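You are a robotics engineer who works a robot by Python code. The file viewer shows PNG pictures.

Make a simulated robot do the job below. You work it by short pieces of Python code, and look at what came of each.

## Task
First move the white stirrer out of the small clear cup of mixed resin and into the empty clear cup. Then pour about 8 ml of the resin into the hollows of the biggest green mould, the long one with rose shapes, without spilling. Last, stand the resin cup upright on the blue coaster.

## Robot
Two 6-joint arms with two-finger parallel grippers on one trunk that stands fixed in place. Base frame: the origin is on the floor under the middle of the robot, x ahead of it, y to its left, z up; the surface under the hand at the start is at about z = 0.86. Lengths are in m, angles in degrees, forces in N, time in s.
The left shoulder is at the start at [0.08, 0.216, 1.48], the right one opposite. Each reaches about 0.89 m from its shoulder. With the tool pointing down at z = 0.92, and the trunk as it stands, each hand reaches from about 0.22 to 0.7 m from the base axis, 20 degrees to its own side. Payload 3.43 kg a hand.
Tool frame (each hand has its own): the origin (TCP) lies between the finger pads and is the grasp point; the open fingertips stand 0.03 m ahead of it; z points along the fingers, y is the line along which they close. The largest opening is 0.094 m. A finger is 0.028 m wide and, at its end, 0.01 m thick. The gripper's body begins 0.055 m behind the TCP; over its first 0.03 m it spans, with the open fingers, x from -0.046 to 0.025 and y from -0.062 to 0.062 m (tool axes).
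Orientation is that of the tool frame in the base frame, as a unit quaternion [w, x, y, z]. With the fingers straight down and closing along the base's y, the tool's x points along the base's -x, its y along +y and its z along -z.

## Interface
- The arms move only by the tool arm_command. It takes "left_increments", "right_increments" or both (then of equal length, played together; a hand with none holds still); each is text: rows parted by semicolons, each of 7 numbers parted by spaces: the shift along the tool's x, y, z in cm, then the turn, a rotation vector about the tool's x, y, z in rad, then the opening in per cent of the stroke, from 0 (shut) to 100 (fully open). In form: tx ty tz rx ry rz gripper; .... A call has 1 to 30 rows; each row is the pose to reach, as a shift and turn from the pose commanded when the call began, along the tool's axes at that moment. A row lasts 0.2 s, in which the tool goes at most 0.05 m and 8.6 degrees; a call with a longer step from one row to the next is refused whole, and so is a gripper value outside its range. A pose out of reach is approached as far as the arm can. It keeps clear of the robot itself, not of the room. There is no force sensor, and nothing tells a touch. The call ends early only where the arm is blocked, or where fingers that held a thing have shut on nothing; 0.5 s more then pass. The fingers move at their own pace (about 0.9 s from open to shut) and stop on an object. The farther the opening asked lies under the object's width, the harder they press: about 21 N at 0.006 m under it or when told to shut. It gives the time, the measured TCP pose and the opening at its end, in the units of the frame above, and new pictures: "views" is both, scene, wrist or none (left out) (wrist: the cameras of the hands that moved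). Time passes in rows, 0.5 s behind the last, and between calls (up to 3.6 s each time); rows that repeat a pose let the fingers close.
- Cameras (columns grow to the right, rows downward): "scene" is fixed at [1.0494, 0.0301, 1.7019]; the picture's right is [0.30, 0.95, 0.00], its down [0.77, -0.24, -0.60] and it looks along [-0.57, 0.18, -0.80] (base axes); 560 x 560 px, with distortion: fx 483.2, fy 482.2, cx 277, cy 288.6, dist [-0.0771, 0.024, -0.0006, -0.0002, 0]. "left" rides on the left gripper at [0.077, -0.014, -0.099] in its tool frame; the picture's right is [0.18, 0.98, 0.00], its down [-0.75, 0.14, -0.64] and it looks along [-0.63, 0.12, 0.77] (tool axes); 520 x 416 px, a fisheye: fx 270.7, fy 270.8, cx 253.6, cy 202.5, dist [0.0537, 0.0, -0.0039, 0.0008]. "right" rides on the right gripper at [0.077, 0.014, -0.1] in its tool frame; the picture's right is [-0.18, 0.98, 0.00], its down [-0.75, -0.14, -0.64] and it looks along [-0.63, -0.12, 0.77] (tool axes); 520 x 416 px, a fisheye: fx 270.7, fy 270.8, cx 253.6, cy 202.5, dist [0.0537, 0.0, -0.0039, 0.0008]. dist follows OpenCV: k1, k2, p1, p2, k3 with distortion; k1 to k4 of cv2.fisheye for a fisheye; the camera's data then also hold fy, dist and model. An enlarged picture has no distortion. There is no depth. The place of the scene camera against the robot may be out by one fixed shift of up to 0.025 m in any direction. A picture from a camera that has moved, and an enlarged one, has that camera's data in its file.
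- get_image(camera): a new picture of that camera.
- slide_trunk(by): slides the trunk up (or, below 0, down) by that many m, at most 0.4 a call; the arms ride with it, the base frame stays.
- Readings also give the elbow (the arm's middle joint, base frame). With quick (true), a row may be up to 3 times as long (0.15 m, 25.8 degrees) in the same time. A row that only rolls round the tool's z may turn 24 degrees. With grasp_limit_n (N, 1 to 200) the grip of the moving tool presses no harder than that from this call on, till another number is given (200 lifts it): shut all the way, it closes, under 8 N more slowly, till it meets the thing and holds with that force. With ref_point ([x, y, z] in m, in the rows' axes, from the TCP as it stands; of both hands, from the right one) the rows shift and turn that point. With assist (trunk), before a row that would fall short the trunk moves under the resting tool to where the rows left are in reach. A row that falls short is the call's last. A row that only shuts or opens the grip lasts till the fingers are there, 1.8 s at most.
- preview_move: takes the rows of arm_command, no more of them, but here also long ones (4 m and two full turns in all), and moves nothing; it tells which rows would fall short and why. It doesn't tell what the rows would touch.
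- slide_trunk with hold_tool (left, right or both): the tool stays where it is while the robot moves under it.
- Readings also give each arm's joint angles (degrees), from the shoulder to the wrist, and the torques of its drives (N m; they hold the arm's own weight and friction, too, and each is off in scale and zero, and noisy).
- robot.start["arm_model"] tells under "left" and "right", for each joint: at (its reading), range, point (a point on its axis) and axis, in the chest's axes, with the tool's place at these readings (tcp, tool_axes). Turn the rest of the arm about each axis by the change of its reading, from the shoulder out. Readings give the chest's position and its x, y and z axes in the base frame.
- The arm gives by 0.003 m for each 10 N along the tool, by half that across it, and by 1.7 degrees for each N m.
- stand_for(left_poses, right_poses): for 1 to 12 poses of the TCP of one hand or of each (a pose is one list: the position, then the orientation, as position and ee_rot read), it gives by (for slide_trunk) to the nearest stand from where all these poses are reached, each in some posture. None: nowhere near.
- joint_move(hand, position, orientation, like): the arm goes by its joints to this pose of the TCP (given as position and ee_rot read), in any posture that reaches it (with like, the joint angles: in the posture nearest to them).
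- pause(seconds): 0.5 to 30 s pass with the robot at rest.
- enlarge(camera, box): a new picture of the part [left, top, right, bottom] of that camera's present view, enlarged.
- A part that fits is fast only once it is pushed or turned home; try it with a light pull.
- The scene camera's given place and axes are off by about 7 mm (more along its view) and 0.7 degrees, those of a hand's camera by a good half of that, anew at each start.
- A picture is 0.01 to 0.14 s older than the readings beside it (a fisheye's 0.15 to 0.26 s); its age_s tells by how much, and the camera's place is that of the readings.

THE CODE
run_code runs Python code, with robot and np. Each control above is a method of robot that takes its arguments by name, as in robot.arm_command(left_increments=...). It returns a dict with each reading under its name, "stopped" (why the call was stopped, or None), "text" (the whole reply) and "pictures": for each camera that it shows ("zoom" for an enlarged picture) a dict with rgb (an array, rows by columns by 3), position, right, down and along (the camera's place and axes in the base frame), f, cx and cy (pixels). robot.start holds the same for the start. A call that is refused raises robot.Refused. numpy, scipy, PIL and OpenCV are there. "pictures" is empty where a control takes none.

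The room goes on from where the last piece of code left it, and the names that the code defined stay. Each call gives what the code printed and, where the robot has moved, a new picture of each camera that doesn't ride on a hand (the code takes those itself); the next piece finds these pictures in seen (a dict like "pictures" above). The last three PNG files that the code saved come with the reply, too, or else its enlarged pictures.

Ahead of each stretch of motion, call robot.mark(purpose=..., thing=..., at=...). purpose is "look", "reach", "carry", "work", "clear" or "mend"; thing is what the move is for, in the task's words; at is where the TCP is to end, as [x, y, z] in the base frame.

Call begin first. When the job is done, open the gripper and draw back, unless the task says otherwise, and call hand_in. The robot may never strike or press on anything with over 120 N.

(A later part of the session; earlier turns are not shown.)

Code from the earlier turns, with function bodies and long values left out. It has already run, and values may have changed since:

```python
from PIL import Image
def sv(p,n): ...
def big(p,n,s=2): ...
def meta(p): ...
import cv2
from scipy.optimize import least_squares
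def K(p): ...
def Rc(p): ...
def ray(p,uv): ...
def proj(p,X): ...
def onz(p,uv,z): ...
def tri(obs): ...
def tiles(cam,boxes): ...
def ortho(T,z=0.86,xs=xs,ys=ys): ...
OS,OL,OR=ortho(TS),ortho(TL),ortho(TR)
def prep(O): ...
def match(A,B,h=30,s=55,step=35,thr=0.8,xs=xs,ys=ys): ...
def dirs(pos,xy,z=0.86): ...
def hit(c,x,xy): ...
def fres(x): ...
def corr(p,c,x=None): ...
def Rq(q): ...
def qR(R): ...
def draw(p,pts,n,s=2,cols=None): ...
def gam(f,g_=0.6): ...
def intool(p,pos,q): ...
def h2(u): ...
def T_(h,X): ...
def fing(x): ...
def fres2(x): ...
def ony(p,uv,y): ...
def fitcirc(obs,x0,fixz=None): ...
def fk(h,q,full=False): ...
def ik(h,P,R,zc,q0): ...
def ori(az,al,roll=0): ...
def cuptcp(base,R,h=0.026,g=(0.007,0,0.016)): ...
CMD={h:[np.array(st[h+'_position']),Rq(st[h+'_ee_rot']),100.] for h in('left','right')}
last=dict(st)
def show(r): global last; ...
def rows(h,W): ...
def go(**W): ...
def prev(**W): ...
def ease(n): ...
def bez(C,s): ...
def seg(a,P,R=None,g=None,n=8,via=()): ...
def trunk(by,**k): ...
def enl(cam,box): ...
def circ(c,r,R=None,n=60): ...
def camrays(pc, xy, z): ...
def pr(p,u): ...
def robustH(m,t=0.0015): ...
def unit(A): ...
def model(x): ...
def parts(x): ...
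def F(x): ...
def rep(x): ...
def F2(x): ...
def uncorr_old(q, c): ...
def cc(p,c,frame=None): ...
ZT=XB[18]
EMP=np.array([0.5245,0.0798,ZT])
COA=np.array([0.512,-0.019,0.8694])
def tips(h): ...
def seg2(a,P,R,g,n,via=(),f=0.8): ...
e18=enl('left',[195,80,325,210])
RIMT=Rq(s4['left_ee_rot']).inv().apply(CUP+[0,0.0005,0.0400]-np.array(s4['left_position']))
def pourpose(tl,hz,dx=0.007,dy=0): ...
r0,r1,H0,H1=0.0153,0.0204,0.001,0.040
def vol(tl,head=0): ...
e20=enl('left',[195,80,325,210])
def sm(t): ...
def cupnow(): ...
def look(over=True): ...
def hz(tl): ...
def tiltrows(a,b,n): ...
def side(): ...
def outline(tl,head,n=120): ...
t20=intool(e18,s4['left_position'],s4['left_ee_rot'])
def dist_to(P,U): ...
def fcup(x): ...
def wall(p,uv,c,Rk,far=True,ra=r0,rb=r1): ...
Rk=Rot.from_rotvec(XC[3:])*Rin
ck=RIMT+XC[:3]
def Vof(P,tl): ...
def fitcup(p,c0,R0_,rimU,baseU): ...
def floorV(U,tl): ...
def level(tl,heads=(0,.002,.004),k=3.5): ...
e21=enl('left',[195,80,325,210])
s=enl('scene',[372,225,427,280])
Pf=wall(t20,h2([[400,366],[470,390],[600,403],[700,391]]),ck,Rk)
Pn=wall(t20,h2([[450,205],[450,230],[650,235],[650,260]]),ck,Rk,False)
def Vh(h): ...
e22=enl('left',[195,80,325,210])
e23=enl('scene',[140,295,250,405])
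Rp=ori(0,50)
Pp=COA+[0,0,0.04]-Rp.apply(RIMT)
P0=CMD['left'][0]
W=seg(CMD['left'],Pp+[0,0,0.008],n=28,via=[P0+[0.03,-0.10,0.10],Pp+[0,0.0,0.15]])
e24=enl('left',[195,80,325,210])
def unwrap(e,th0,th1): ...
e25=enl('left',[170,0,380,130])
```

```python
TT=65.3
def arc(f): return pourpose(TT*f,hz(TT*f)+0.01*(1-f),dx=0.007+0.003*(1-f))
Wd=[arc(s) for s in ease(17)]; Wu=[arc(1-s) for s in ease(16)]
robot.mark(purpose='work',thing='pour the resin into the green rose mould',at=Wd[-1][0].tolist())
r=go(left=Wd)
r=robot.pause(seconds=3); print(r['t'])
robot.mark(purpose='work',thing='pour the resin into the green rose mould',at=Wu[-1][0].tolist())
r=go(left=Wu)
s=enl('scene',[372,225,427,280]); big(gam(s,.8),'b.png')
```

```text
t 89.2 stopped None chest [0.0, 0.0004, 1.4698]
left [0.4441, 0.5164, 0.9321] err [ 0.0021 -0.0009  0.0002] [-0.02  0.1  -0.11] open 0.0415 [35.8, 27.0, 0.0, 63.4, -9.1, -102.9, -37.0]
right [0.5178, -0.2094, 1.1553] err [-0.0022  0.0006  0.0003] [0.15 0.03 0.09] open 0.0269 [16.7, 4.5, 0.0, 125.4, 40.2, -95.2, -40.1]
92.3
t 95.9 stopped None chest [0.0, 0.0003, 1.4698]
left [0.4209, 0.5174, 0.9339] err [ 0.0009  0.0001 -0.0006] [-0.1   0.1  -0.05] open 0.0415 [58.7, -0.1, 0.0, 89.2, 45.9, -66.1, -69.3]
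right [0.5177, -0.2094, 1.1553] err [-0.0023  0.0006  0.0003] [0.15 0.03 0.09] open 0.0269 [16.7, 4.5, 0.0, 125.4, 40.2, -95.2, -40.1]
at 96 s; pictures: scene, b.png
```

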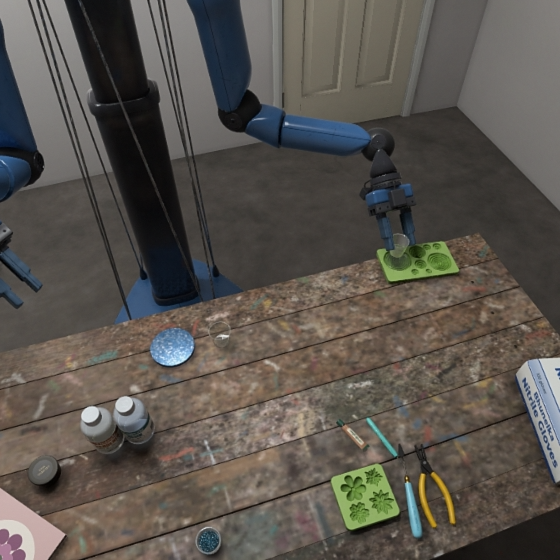

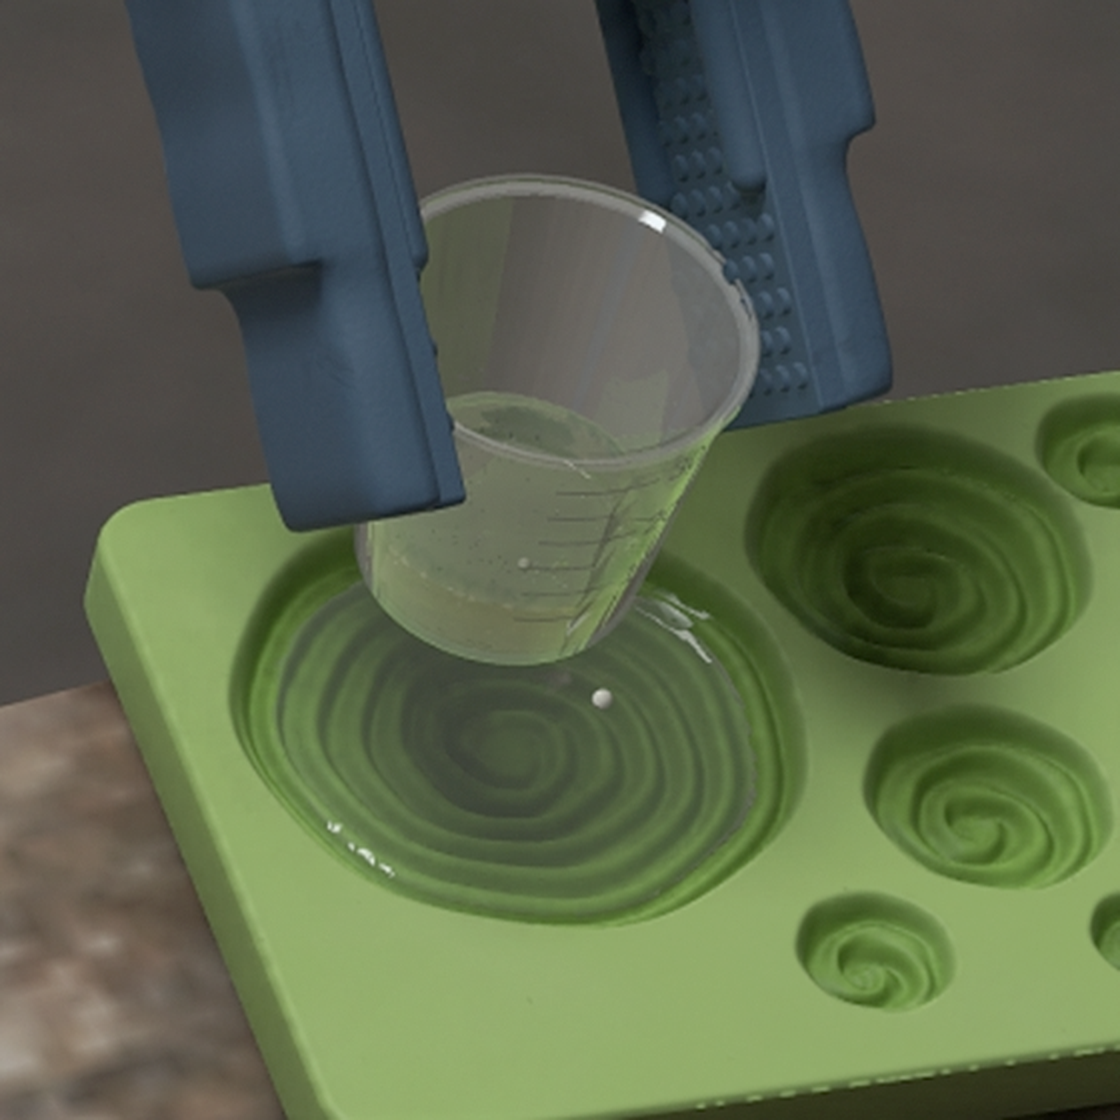

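```python
e26=enl('left',[195,80,325,210])
Image.fromarray(np.hstack([unwrap(e,-60,60) for e in(e18,e26)]+[unwrap(e,125,245) for e in(e18,e26)])).save('a.png')
big(gam(e26,.8),'c.png')
print([(h,round(Vh(.0191)-Vh(h/1000),2)) for h in(9.5,10,10.5,11,11.35)])
```

```text
[(9.5, 8.76), (10, 8.34), (10.5, 7.91), (11, 7.48), (11.35, 7.17)]
at 98 s; pictures: a.png, c.png
```

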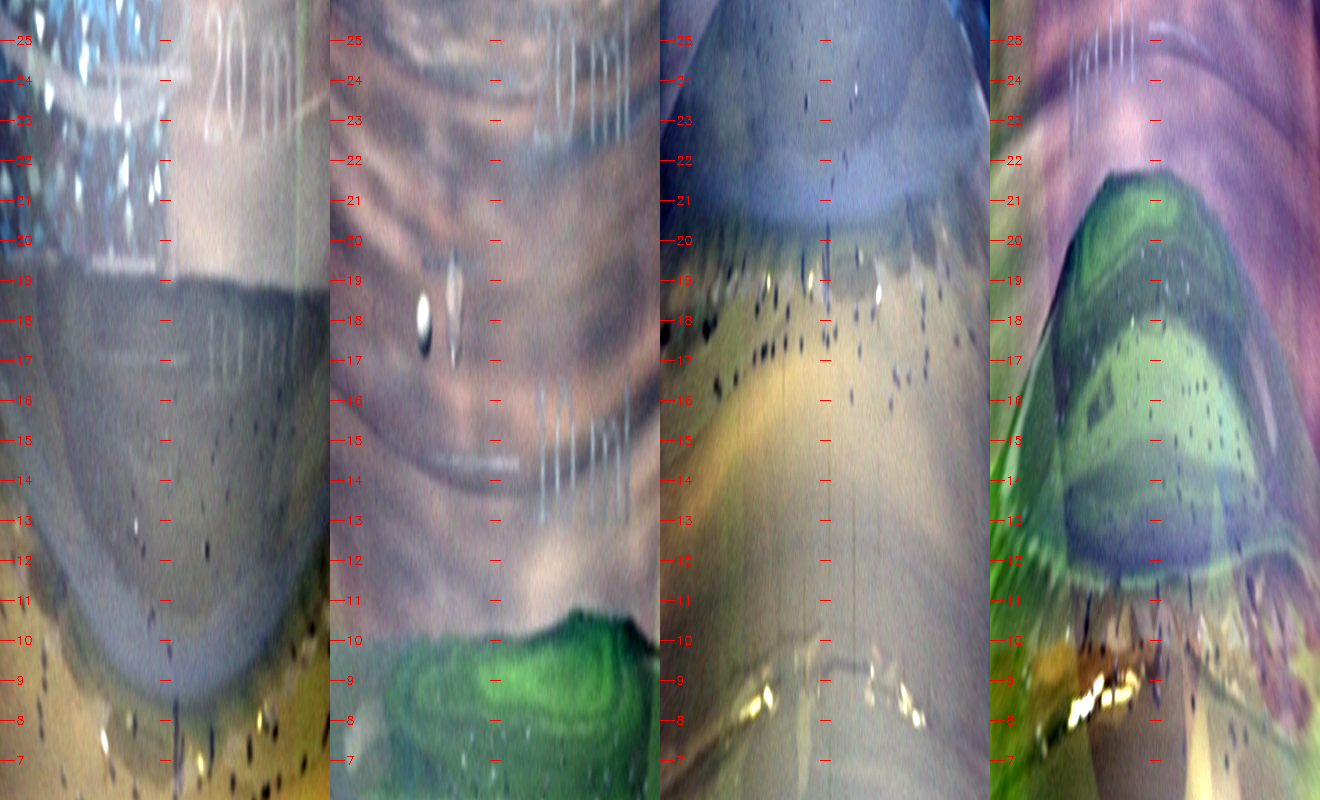

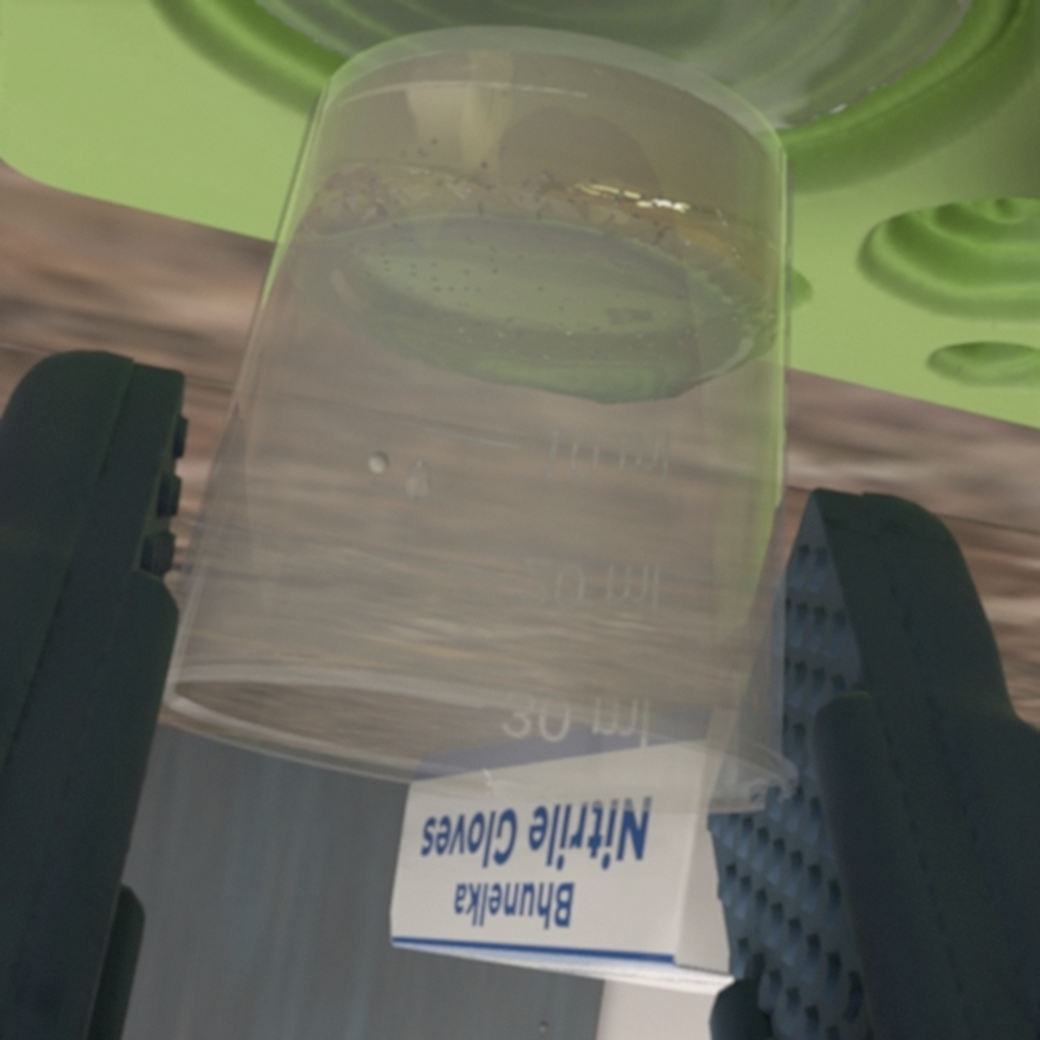

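```python
r=robot.pause(seconds=2.5)
e27=enl('left',[195,80,325,210]); big(gam(e27,.8),'c.png',1)
P0=CMD['left'][0]
W=seg(CMD['left'],Pp+[0,0,0.006],n=28,via=[P0+[0.03,-0.10,0.10],Pp+[0,0.0,0.16]])
robot.mark(purpose='carry',thing='resin cup to the blue coaster',at=Pp.tolist())
r=go(left=W)
c,Rk_,lip=cupnow()
e28=enl('left',[160,30,370,240]); draw(gam(e28,.8),[proj(e28,circ(COA,.044)),proj(e28,circ(c-[0,0,.04],.016))],'a.png')
e29=enl('scene',[135,300,215,380]); draw(gam(e29,.8),[proj(e29,circ(COA,.044)),proj(e29,circ(c-[0,0,.04],.016)),proj(e29,circ([COA[0],COA[1],ZT],.044))],'b.png')
```

```text
t 106.1 stopped None chest [0.0, 0.0002, 1.4698]
left [0.5018, -0.0185, 0.9222] err [ 0.      0.0005 -0.0001] [-0.1   0.1  -0.05] open 0.0415 [-41.4, 0.0, 0.0, 87.1, -39.5, -52.6, 56.1]
right [0.5178, -0.2095, 1.1552] err [-0.0022  0.0005  0.0002] [ 0.23 -0.04  0.22] open 0.0269 [16.7, 4.5, 0.0, 125.4, 40.2, -95.2, -40.1]
at 106 s; pictures: scene, c.png, a.png, b.png
```

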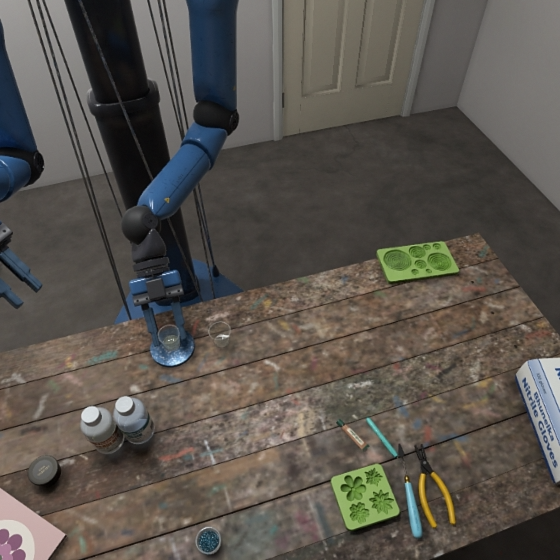

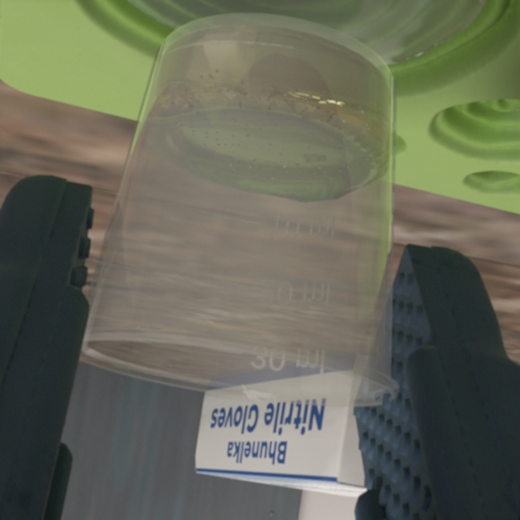

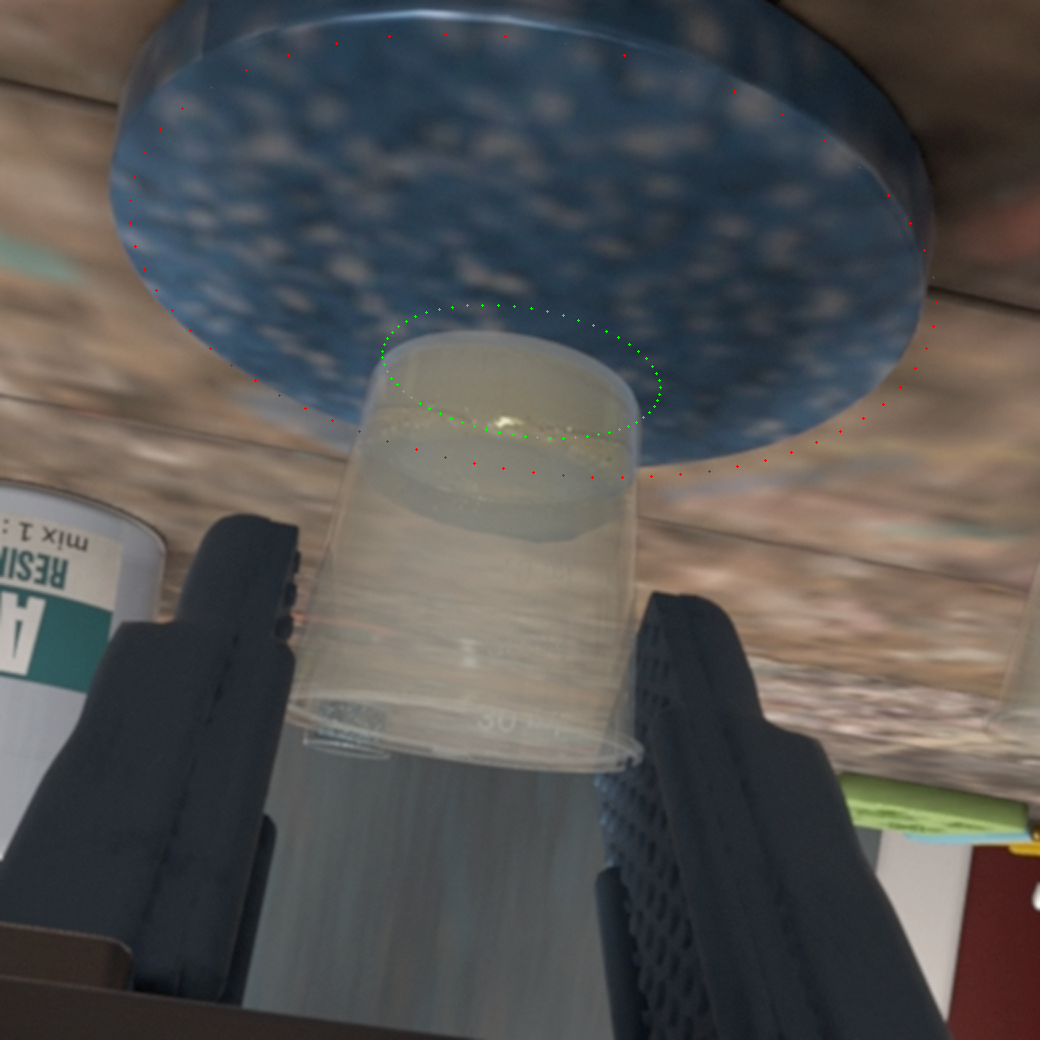

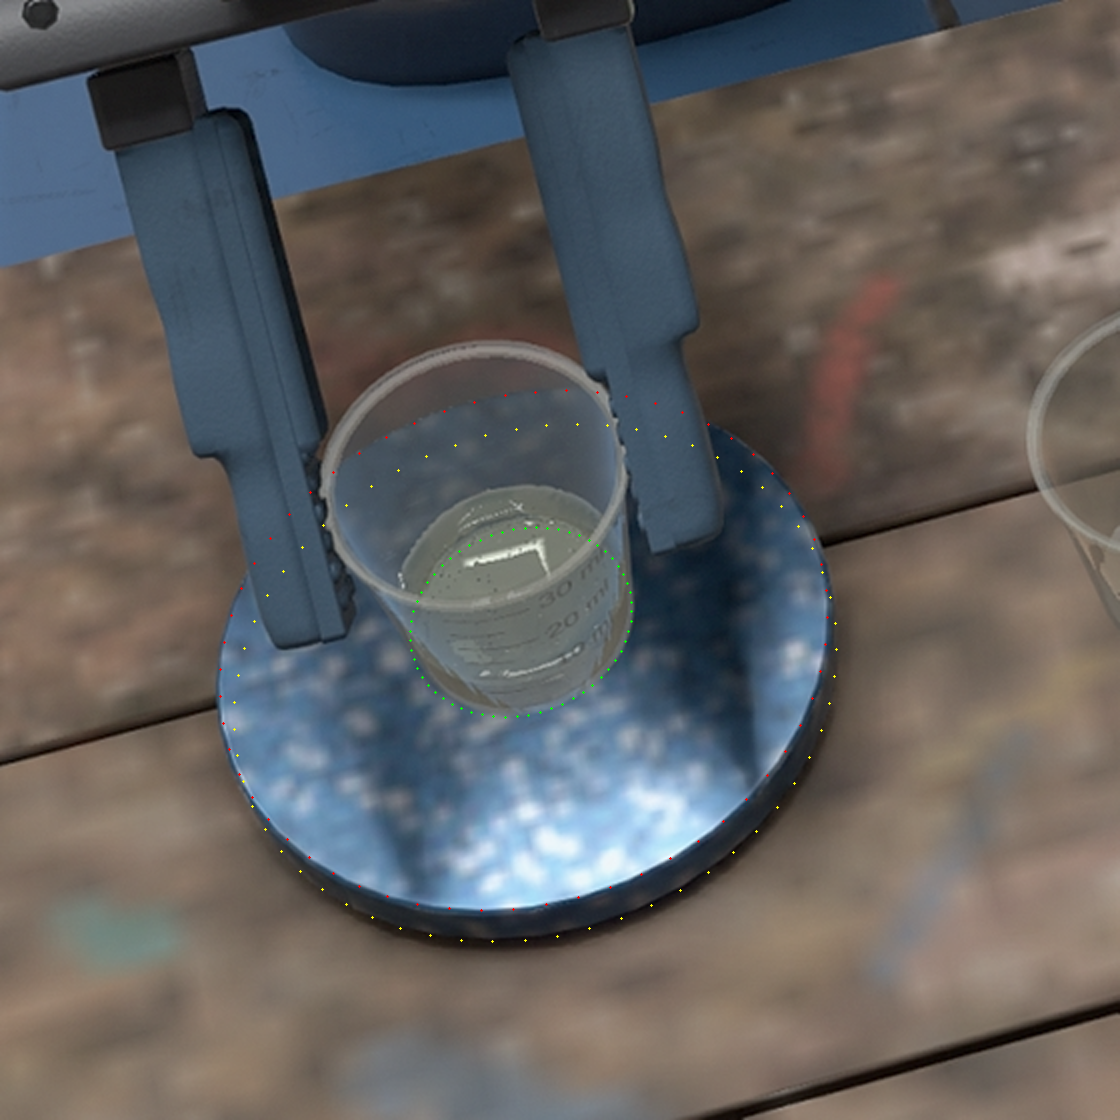

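```python
Rn=Rq(last['left_ee_rot']); g=dict(e28)
for k in('position','right','down','along'): g[k]=Rn.apply(t20[k])
U=h2([[108,190],[150,90],[290,25],[430,12],[580,27],[750,85],[880,185],[924,295],[880,385],[780,440],[660,466],[340,430],[220,360],[140,275]])
s_=least_squares(lambda x:np.linalg.norm(onz(g,U,x[2])[:,:2]-x[:2],axis=1)-0.0441,[0.01,0,-0.05],x_scale=.01)
base=Rn.apply(ck+Rk.apply([0,0,-.04])); gap=base[2]-s_.x[2]; print(s_.x,base,gap,np.abs(s_.fun).max())
gap=float(np.clip((gap+0.0065)/2,0.005,0.009)); print(gap)
Pdn=CMD['left'][0]-[0,0,gap]
robot.mark(purpose='carry',thing='resin cup to the blue coaster',at=Pdn.tolist())
r=go(left=seg(CMD['left'],Pdn,n=4))
e30=enl('left',[160,30,370,240]); big(gam(e30,.8),'a.png')
e31=enl('scene',[135,300,215,380]); big(gam(e31,.8),'b.png')
```

```text
[ 0.0089 -0.0029 -0.0542] [ 0.0143 -0.0008 -0.0468] 0.007445741304920449 0.002463617185112184
0.006972870652460224
t 107.0 stopped None chest [0.0, 0.0002, 1.4698]
left [0.5017, -0.0183, 0.9153] err [-0.0001  0.0007 -0.0001] [-0.21  0.1  -0.1 ] open 0.0415 [-41.5, 0.4, 0.0, 85.5, -40.1, -51.6, 57.2]
right [0.5177, -0.2095, 1.1553] err [-0.0023  0.0005  0.0003] [ 0.23 -0.04  0.22] open 0.0269 [16.7, 4.5, 0.0, 125.4, 40.2, -95.2, -40.1]
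at 107 s; pictures: scene, a.png, b.png
```

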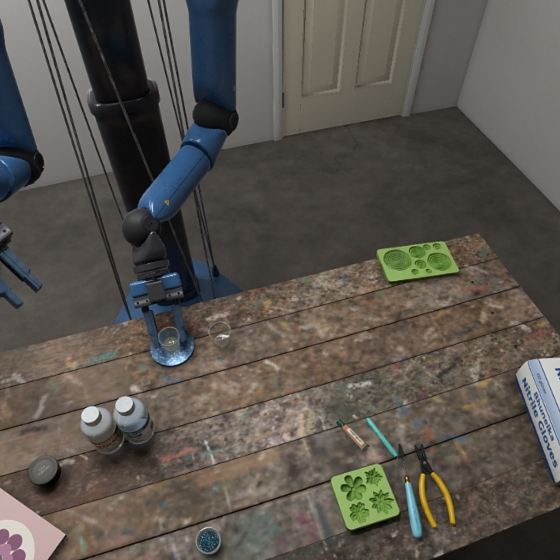

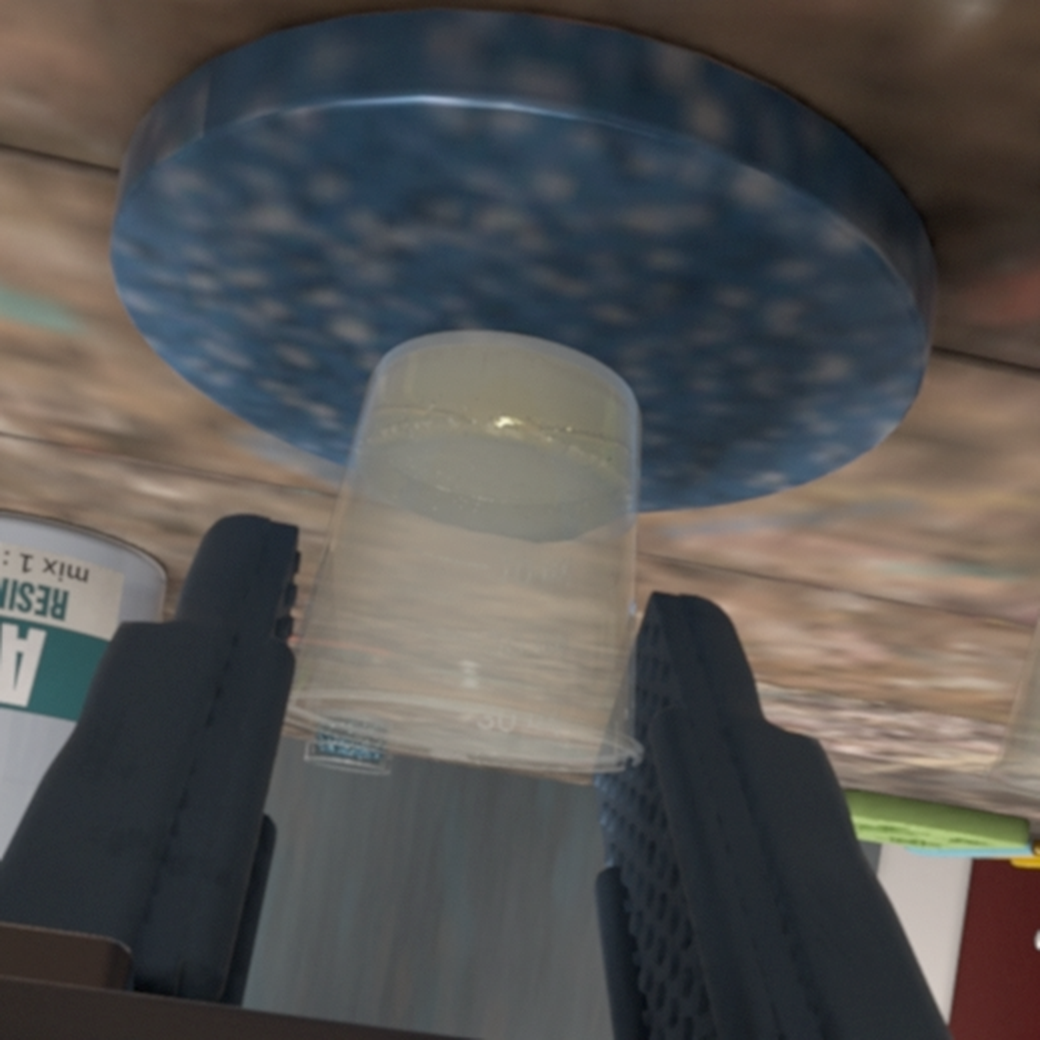

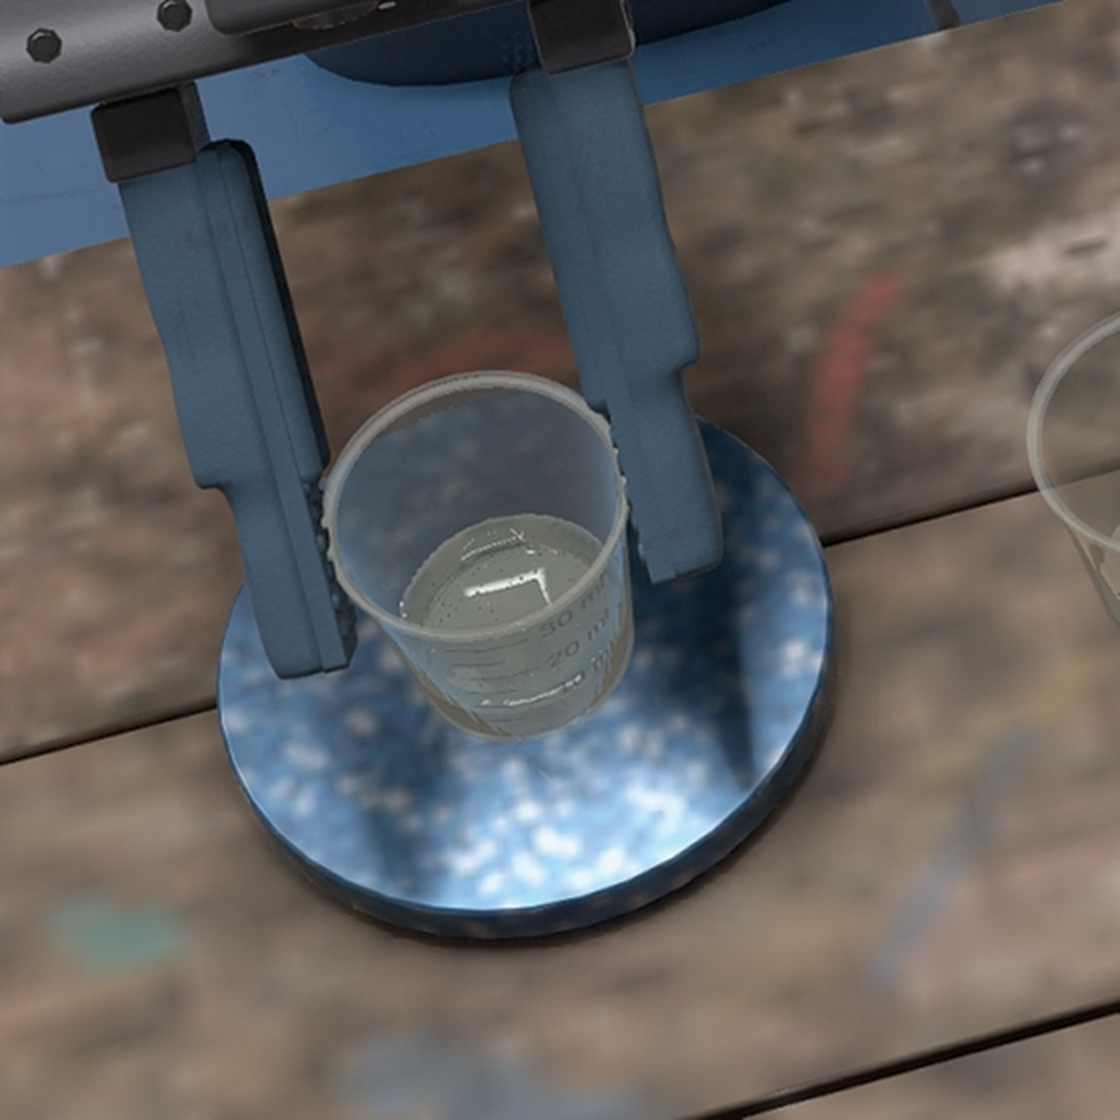

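```python
P1=Pdn-[0,0,0.0008]; Pend=P1+[-0.05,0,0.12]
robot.mark(purpose='clear',thing='resin cup',at=Pend.tolist())
r=go(left=[(P1,Rp,0),(P1,Rp,72)])
if r['left_opening']>0.06:
    r=go(left=seg(CMD['left'],Pend,g=100,n=9,via=[P1+[-0.035,0,0.045]]))
e32=enl('scene',[140,295,250,405]); big(gam(e32,.85),'a.png')
e33=enl('scene',[365,210,470,315]); big(e33,'b.png')
e34=enl('left',[170,0,400,60]); big(gam(e34,.85),'c.png')
```

```text
t 107.9 stopped None chest [0.0001, 0.0002, 1.4698]
left [0.5018, -0.0191, 0.9138] err [ 0.     -0.0001 -0.0008] [-0.21  0.1  -0.1 ] open 0.0672 [-41.5, 0.4, 0.0, 85.2, -40.2, -51.4, 57.4]
right [0.5178, -0.2095, 1.1552] err [-0.0022  0.0005  0.0002] [ 0.23 -0.04  0.22] open 0.0269 [16.7, 4.5, 0.0, 125.4, 40.2, -95.2, -40.1]
t 110.0 stopped None chest [-0.0001, 0.0002, 1.4698]
left [0.4508, -0.0183, 1.0343] err [-0.001   0.0007 -0.0003] [-0.32  0.1  -0.4 ] open 0.0933 [-47.4, -5.4, 0.0, 113.3, -35.7, -72.5, 47.0]
right [0.5177, -0.2095, 1.1553] err [-0.0023  0.0005  0.0003] [ 0.23 -0.04  0.22] open 0.0269 [16.7, 4.5, 0.0, 125.4, 40.2, -95.2, -40.1]
at 110 s; pictures: scene, a.png, b.png, c.png
```

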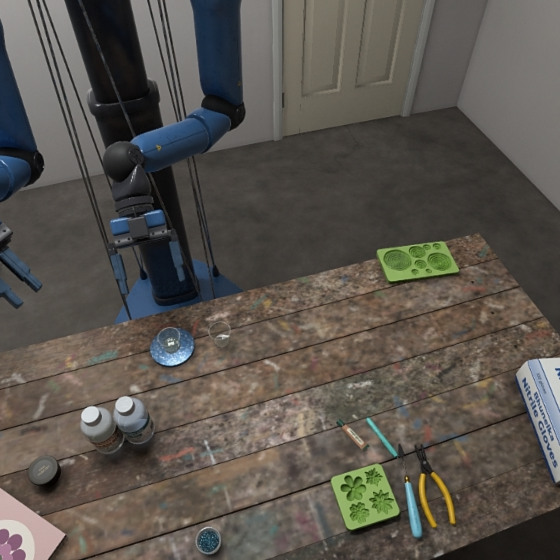

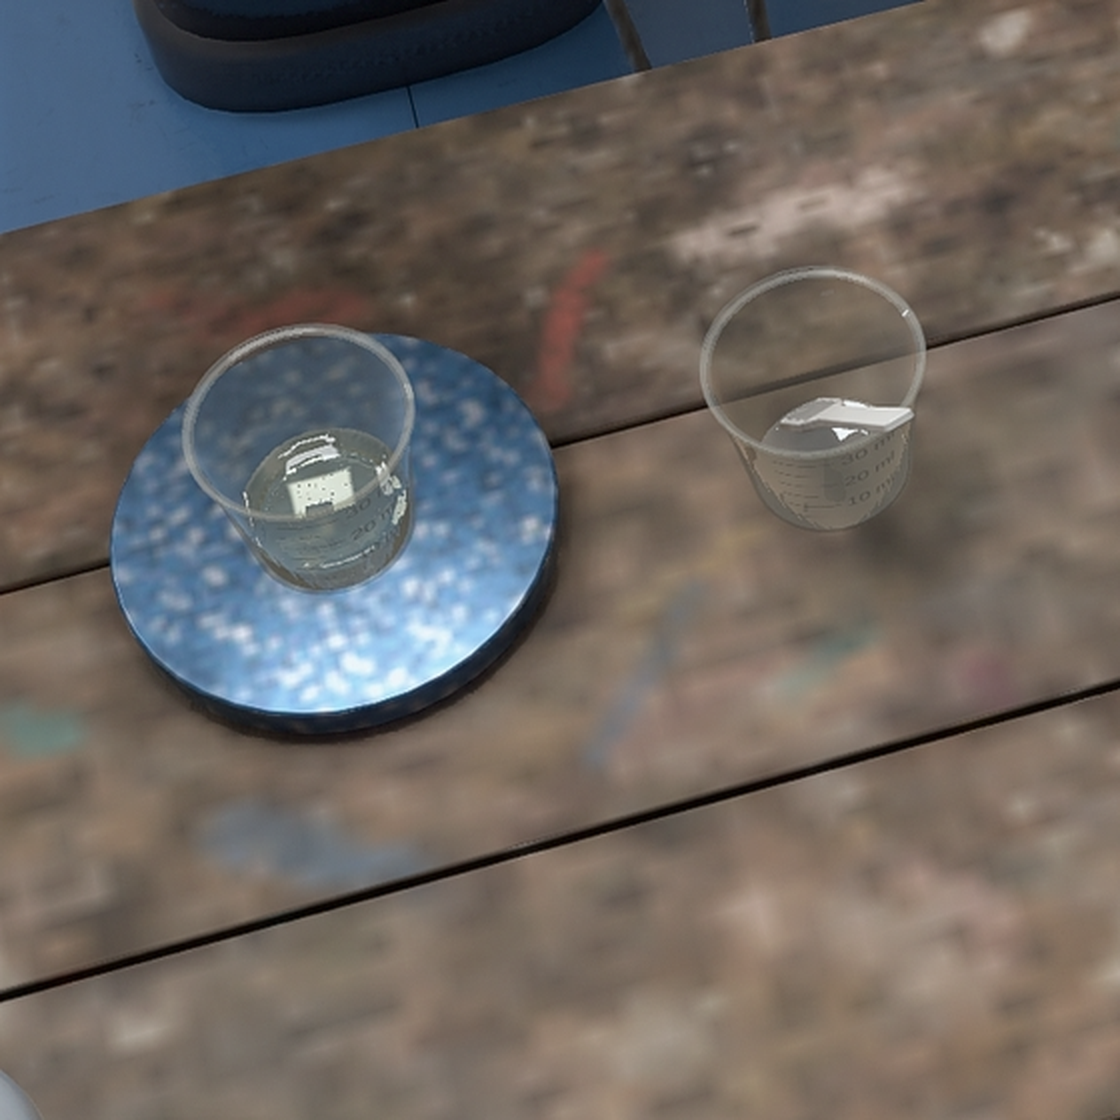

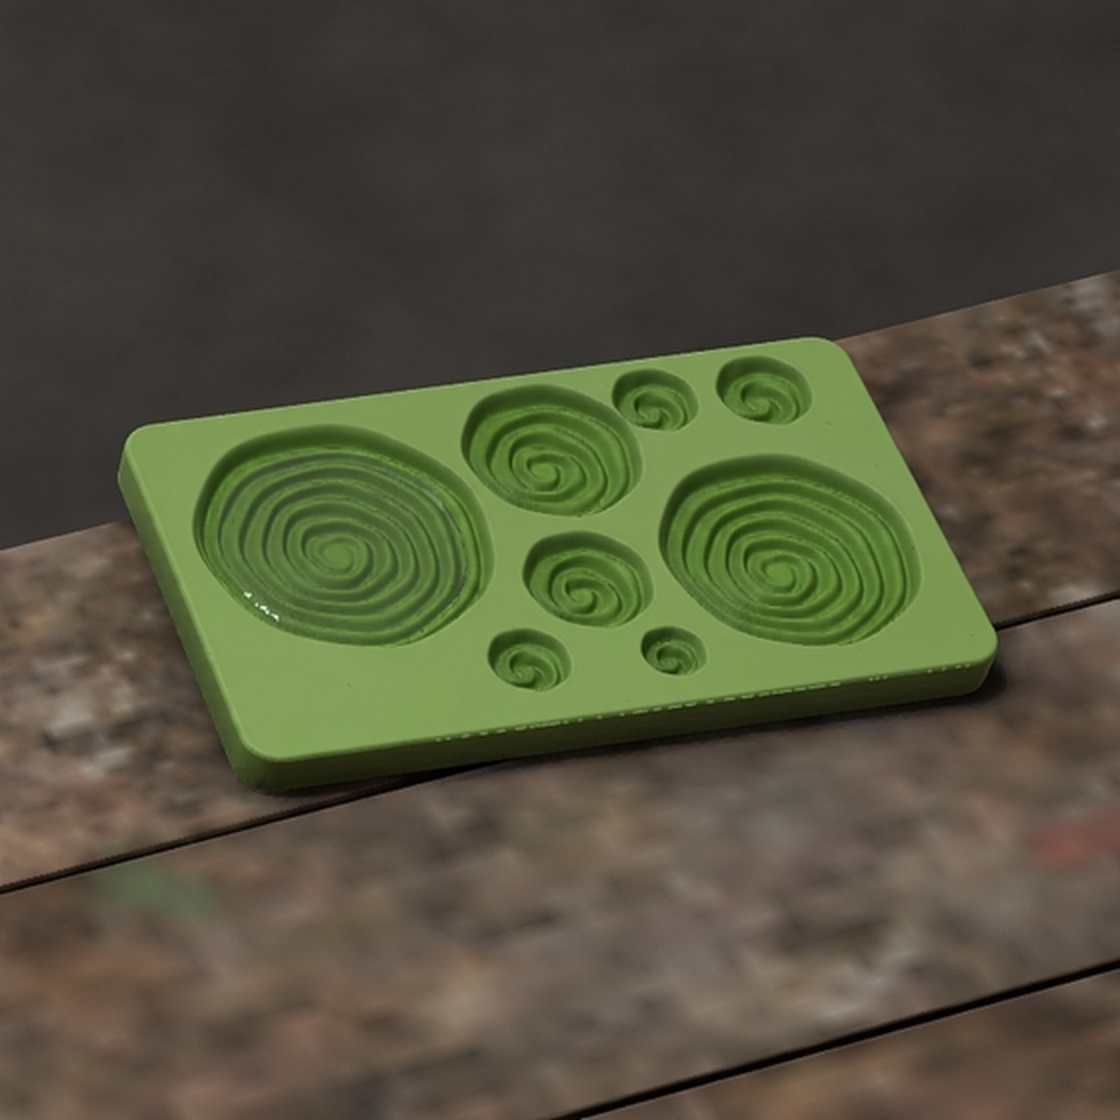

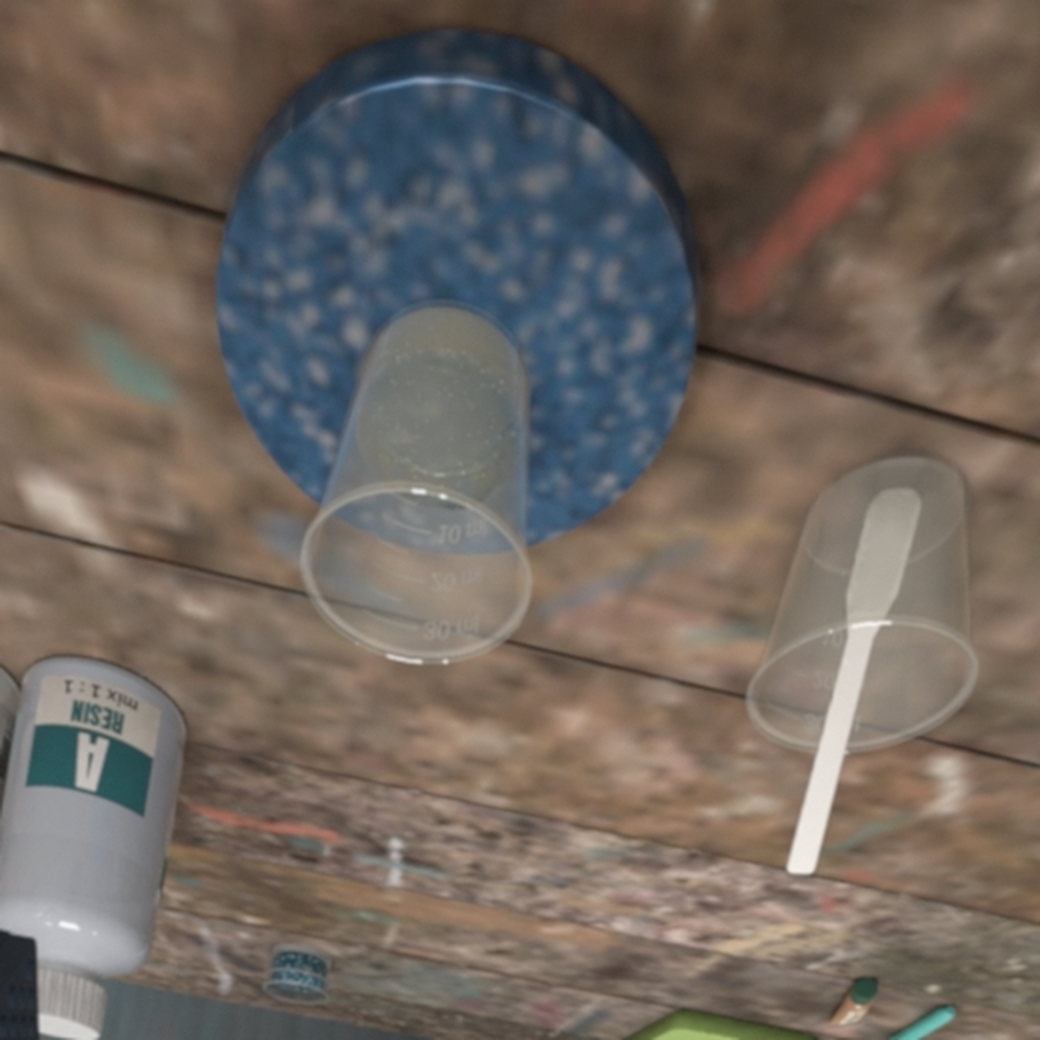

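```python
TS2=tiles('scene',[[x,y,x+180,y+180] for x in (0,127,254,380) for y in (220,380)])
OE=ortho(TS2); Image.fromarray(OE).save('a.png')
def nrm(O):
    g=cv2.cvtColor(O,cv2.COLOR_RGB2GRAY).astype(np.float32)+8
    return cv2.GaussianBlur(g,(0,0),0.8)/cv2.GaussianBlur(g,(0,0),12)
Image.fromarray(np.clip(np.abs(nrm(OE)-nrm(OS))*1200,0,255).astype(np.uint8)).save('b.png')
```

```text
at 110 s; pictures: a.png, b.png
```

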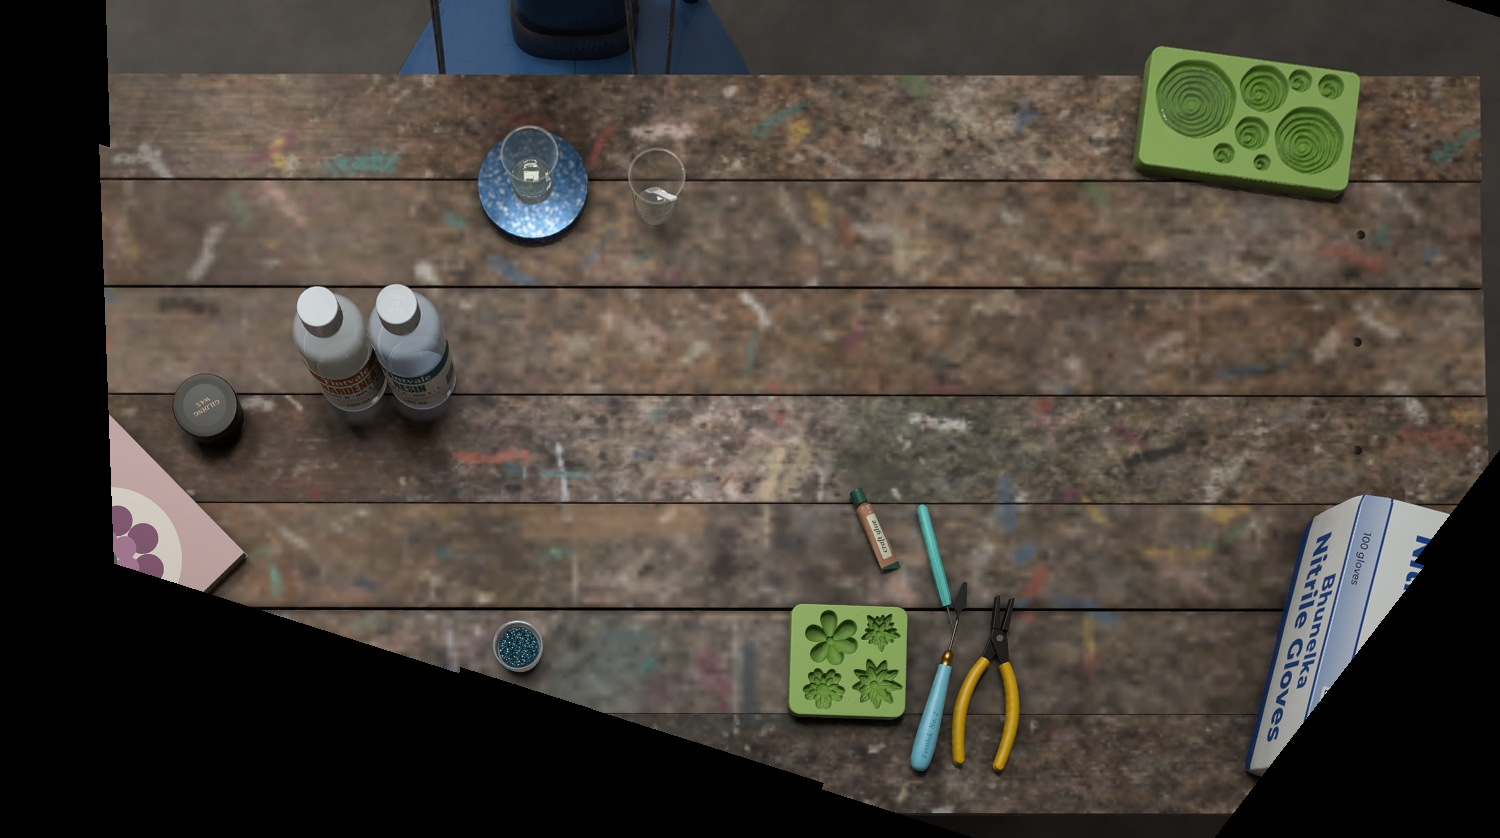

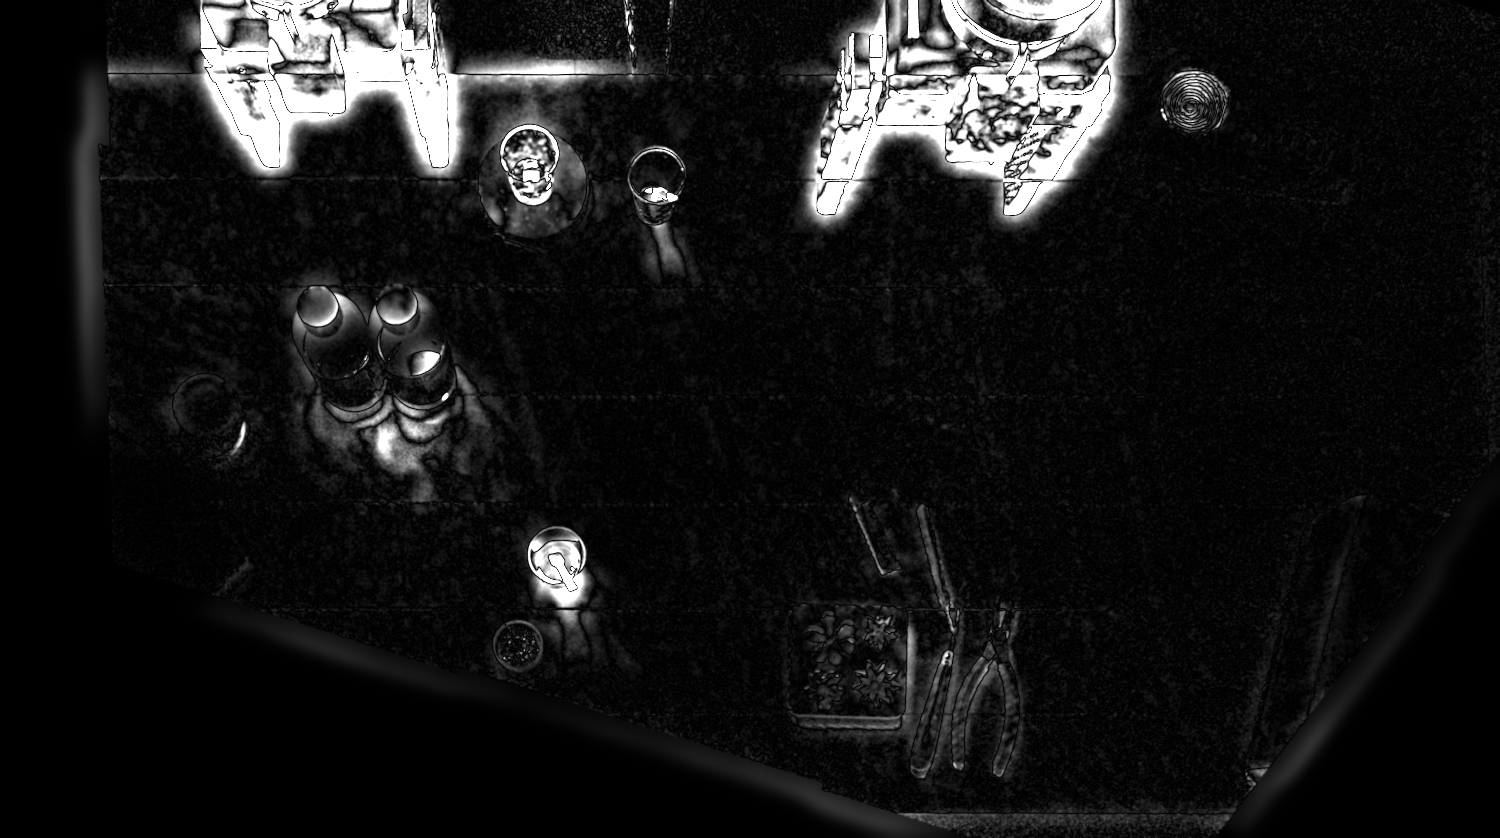

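Request:
hand_in()

```text
Handed in.
```

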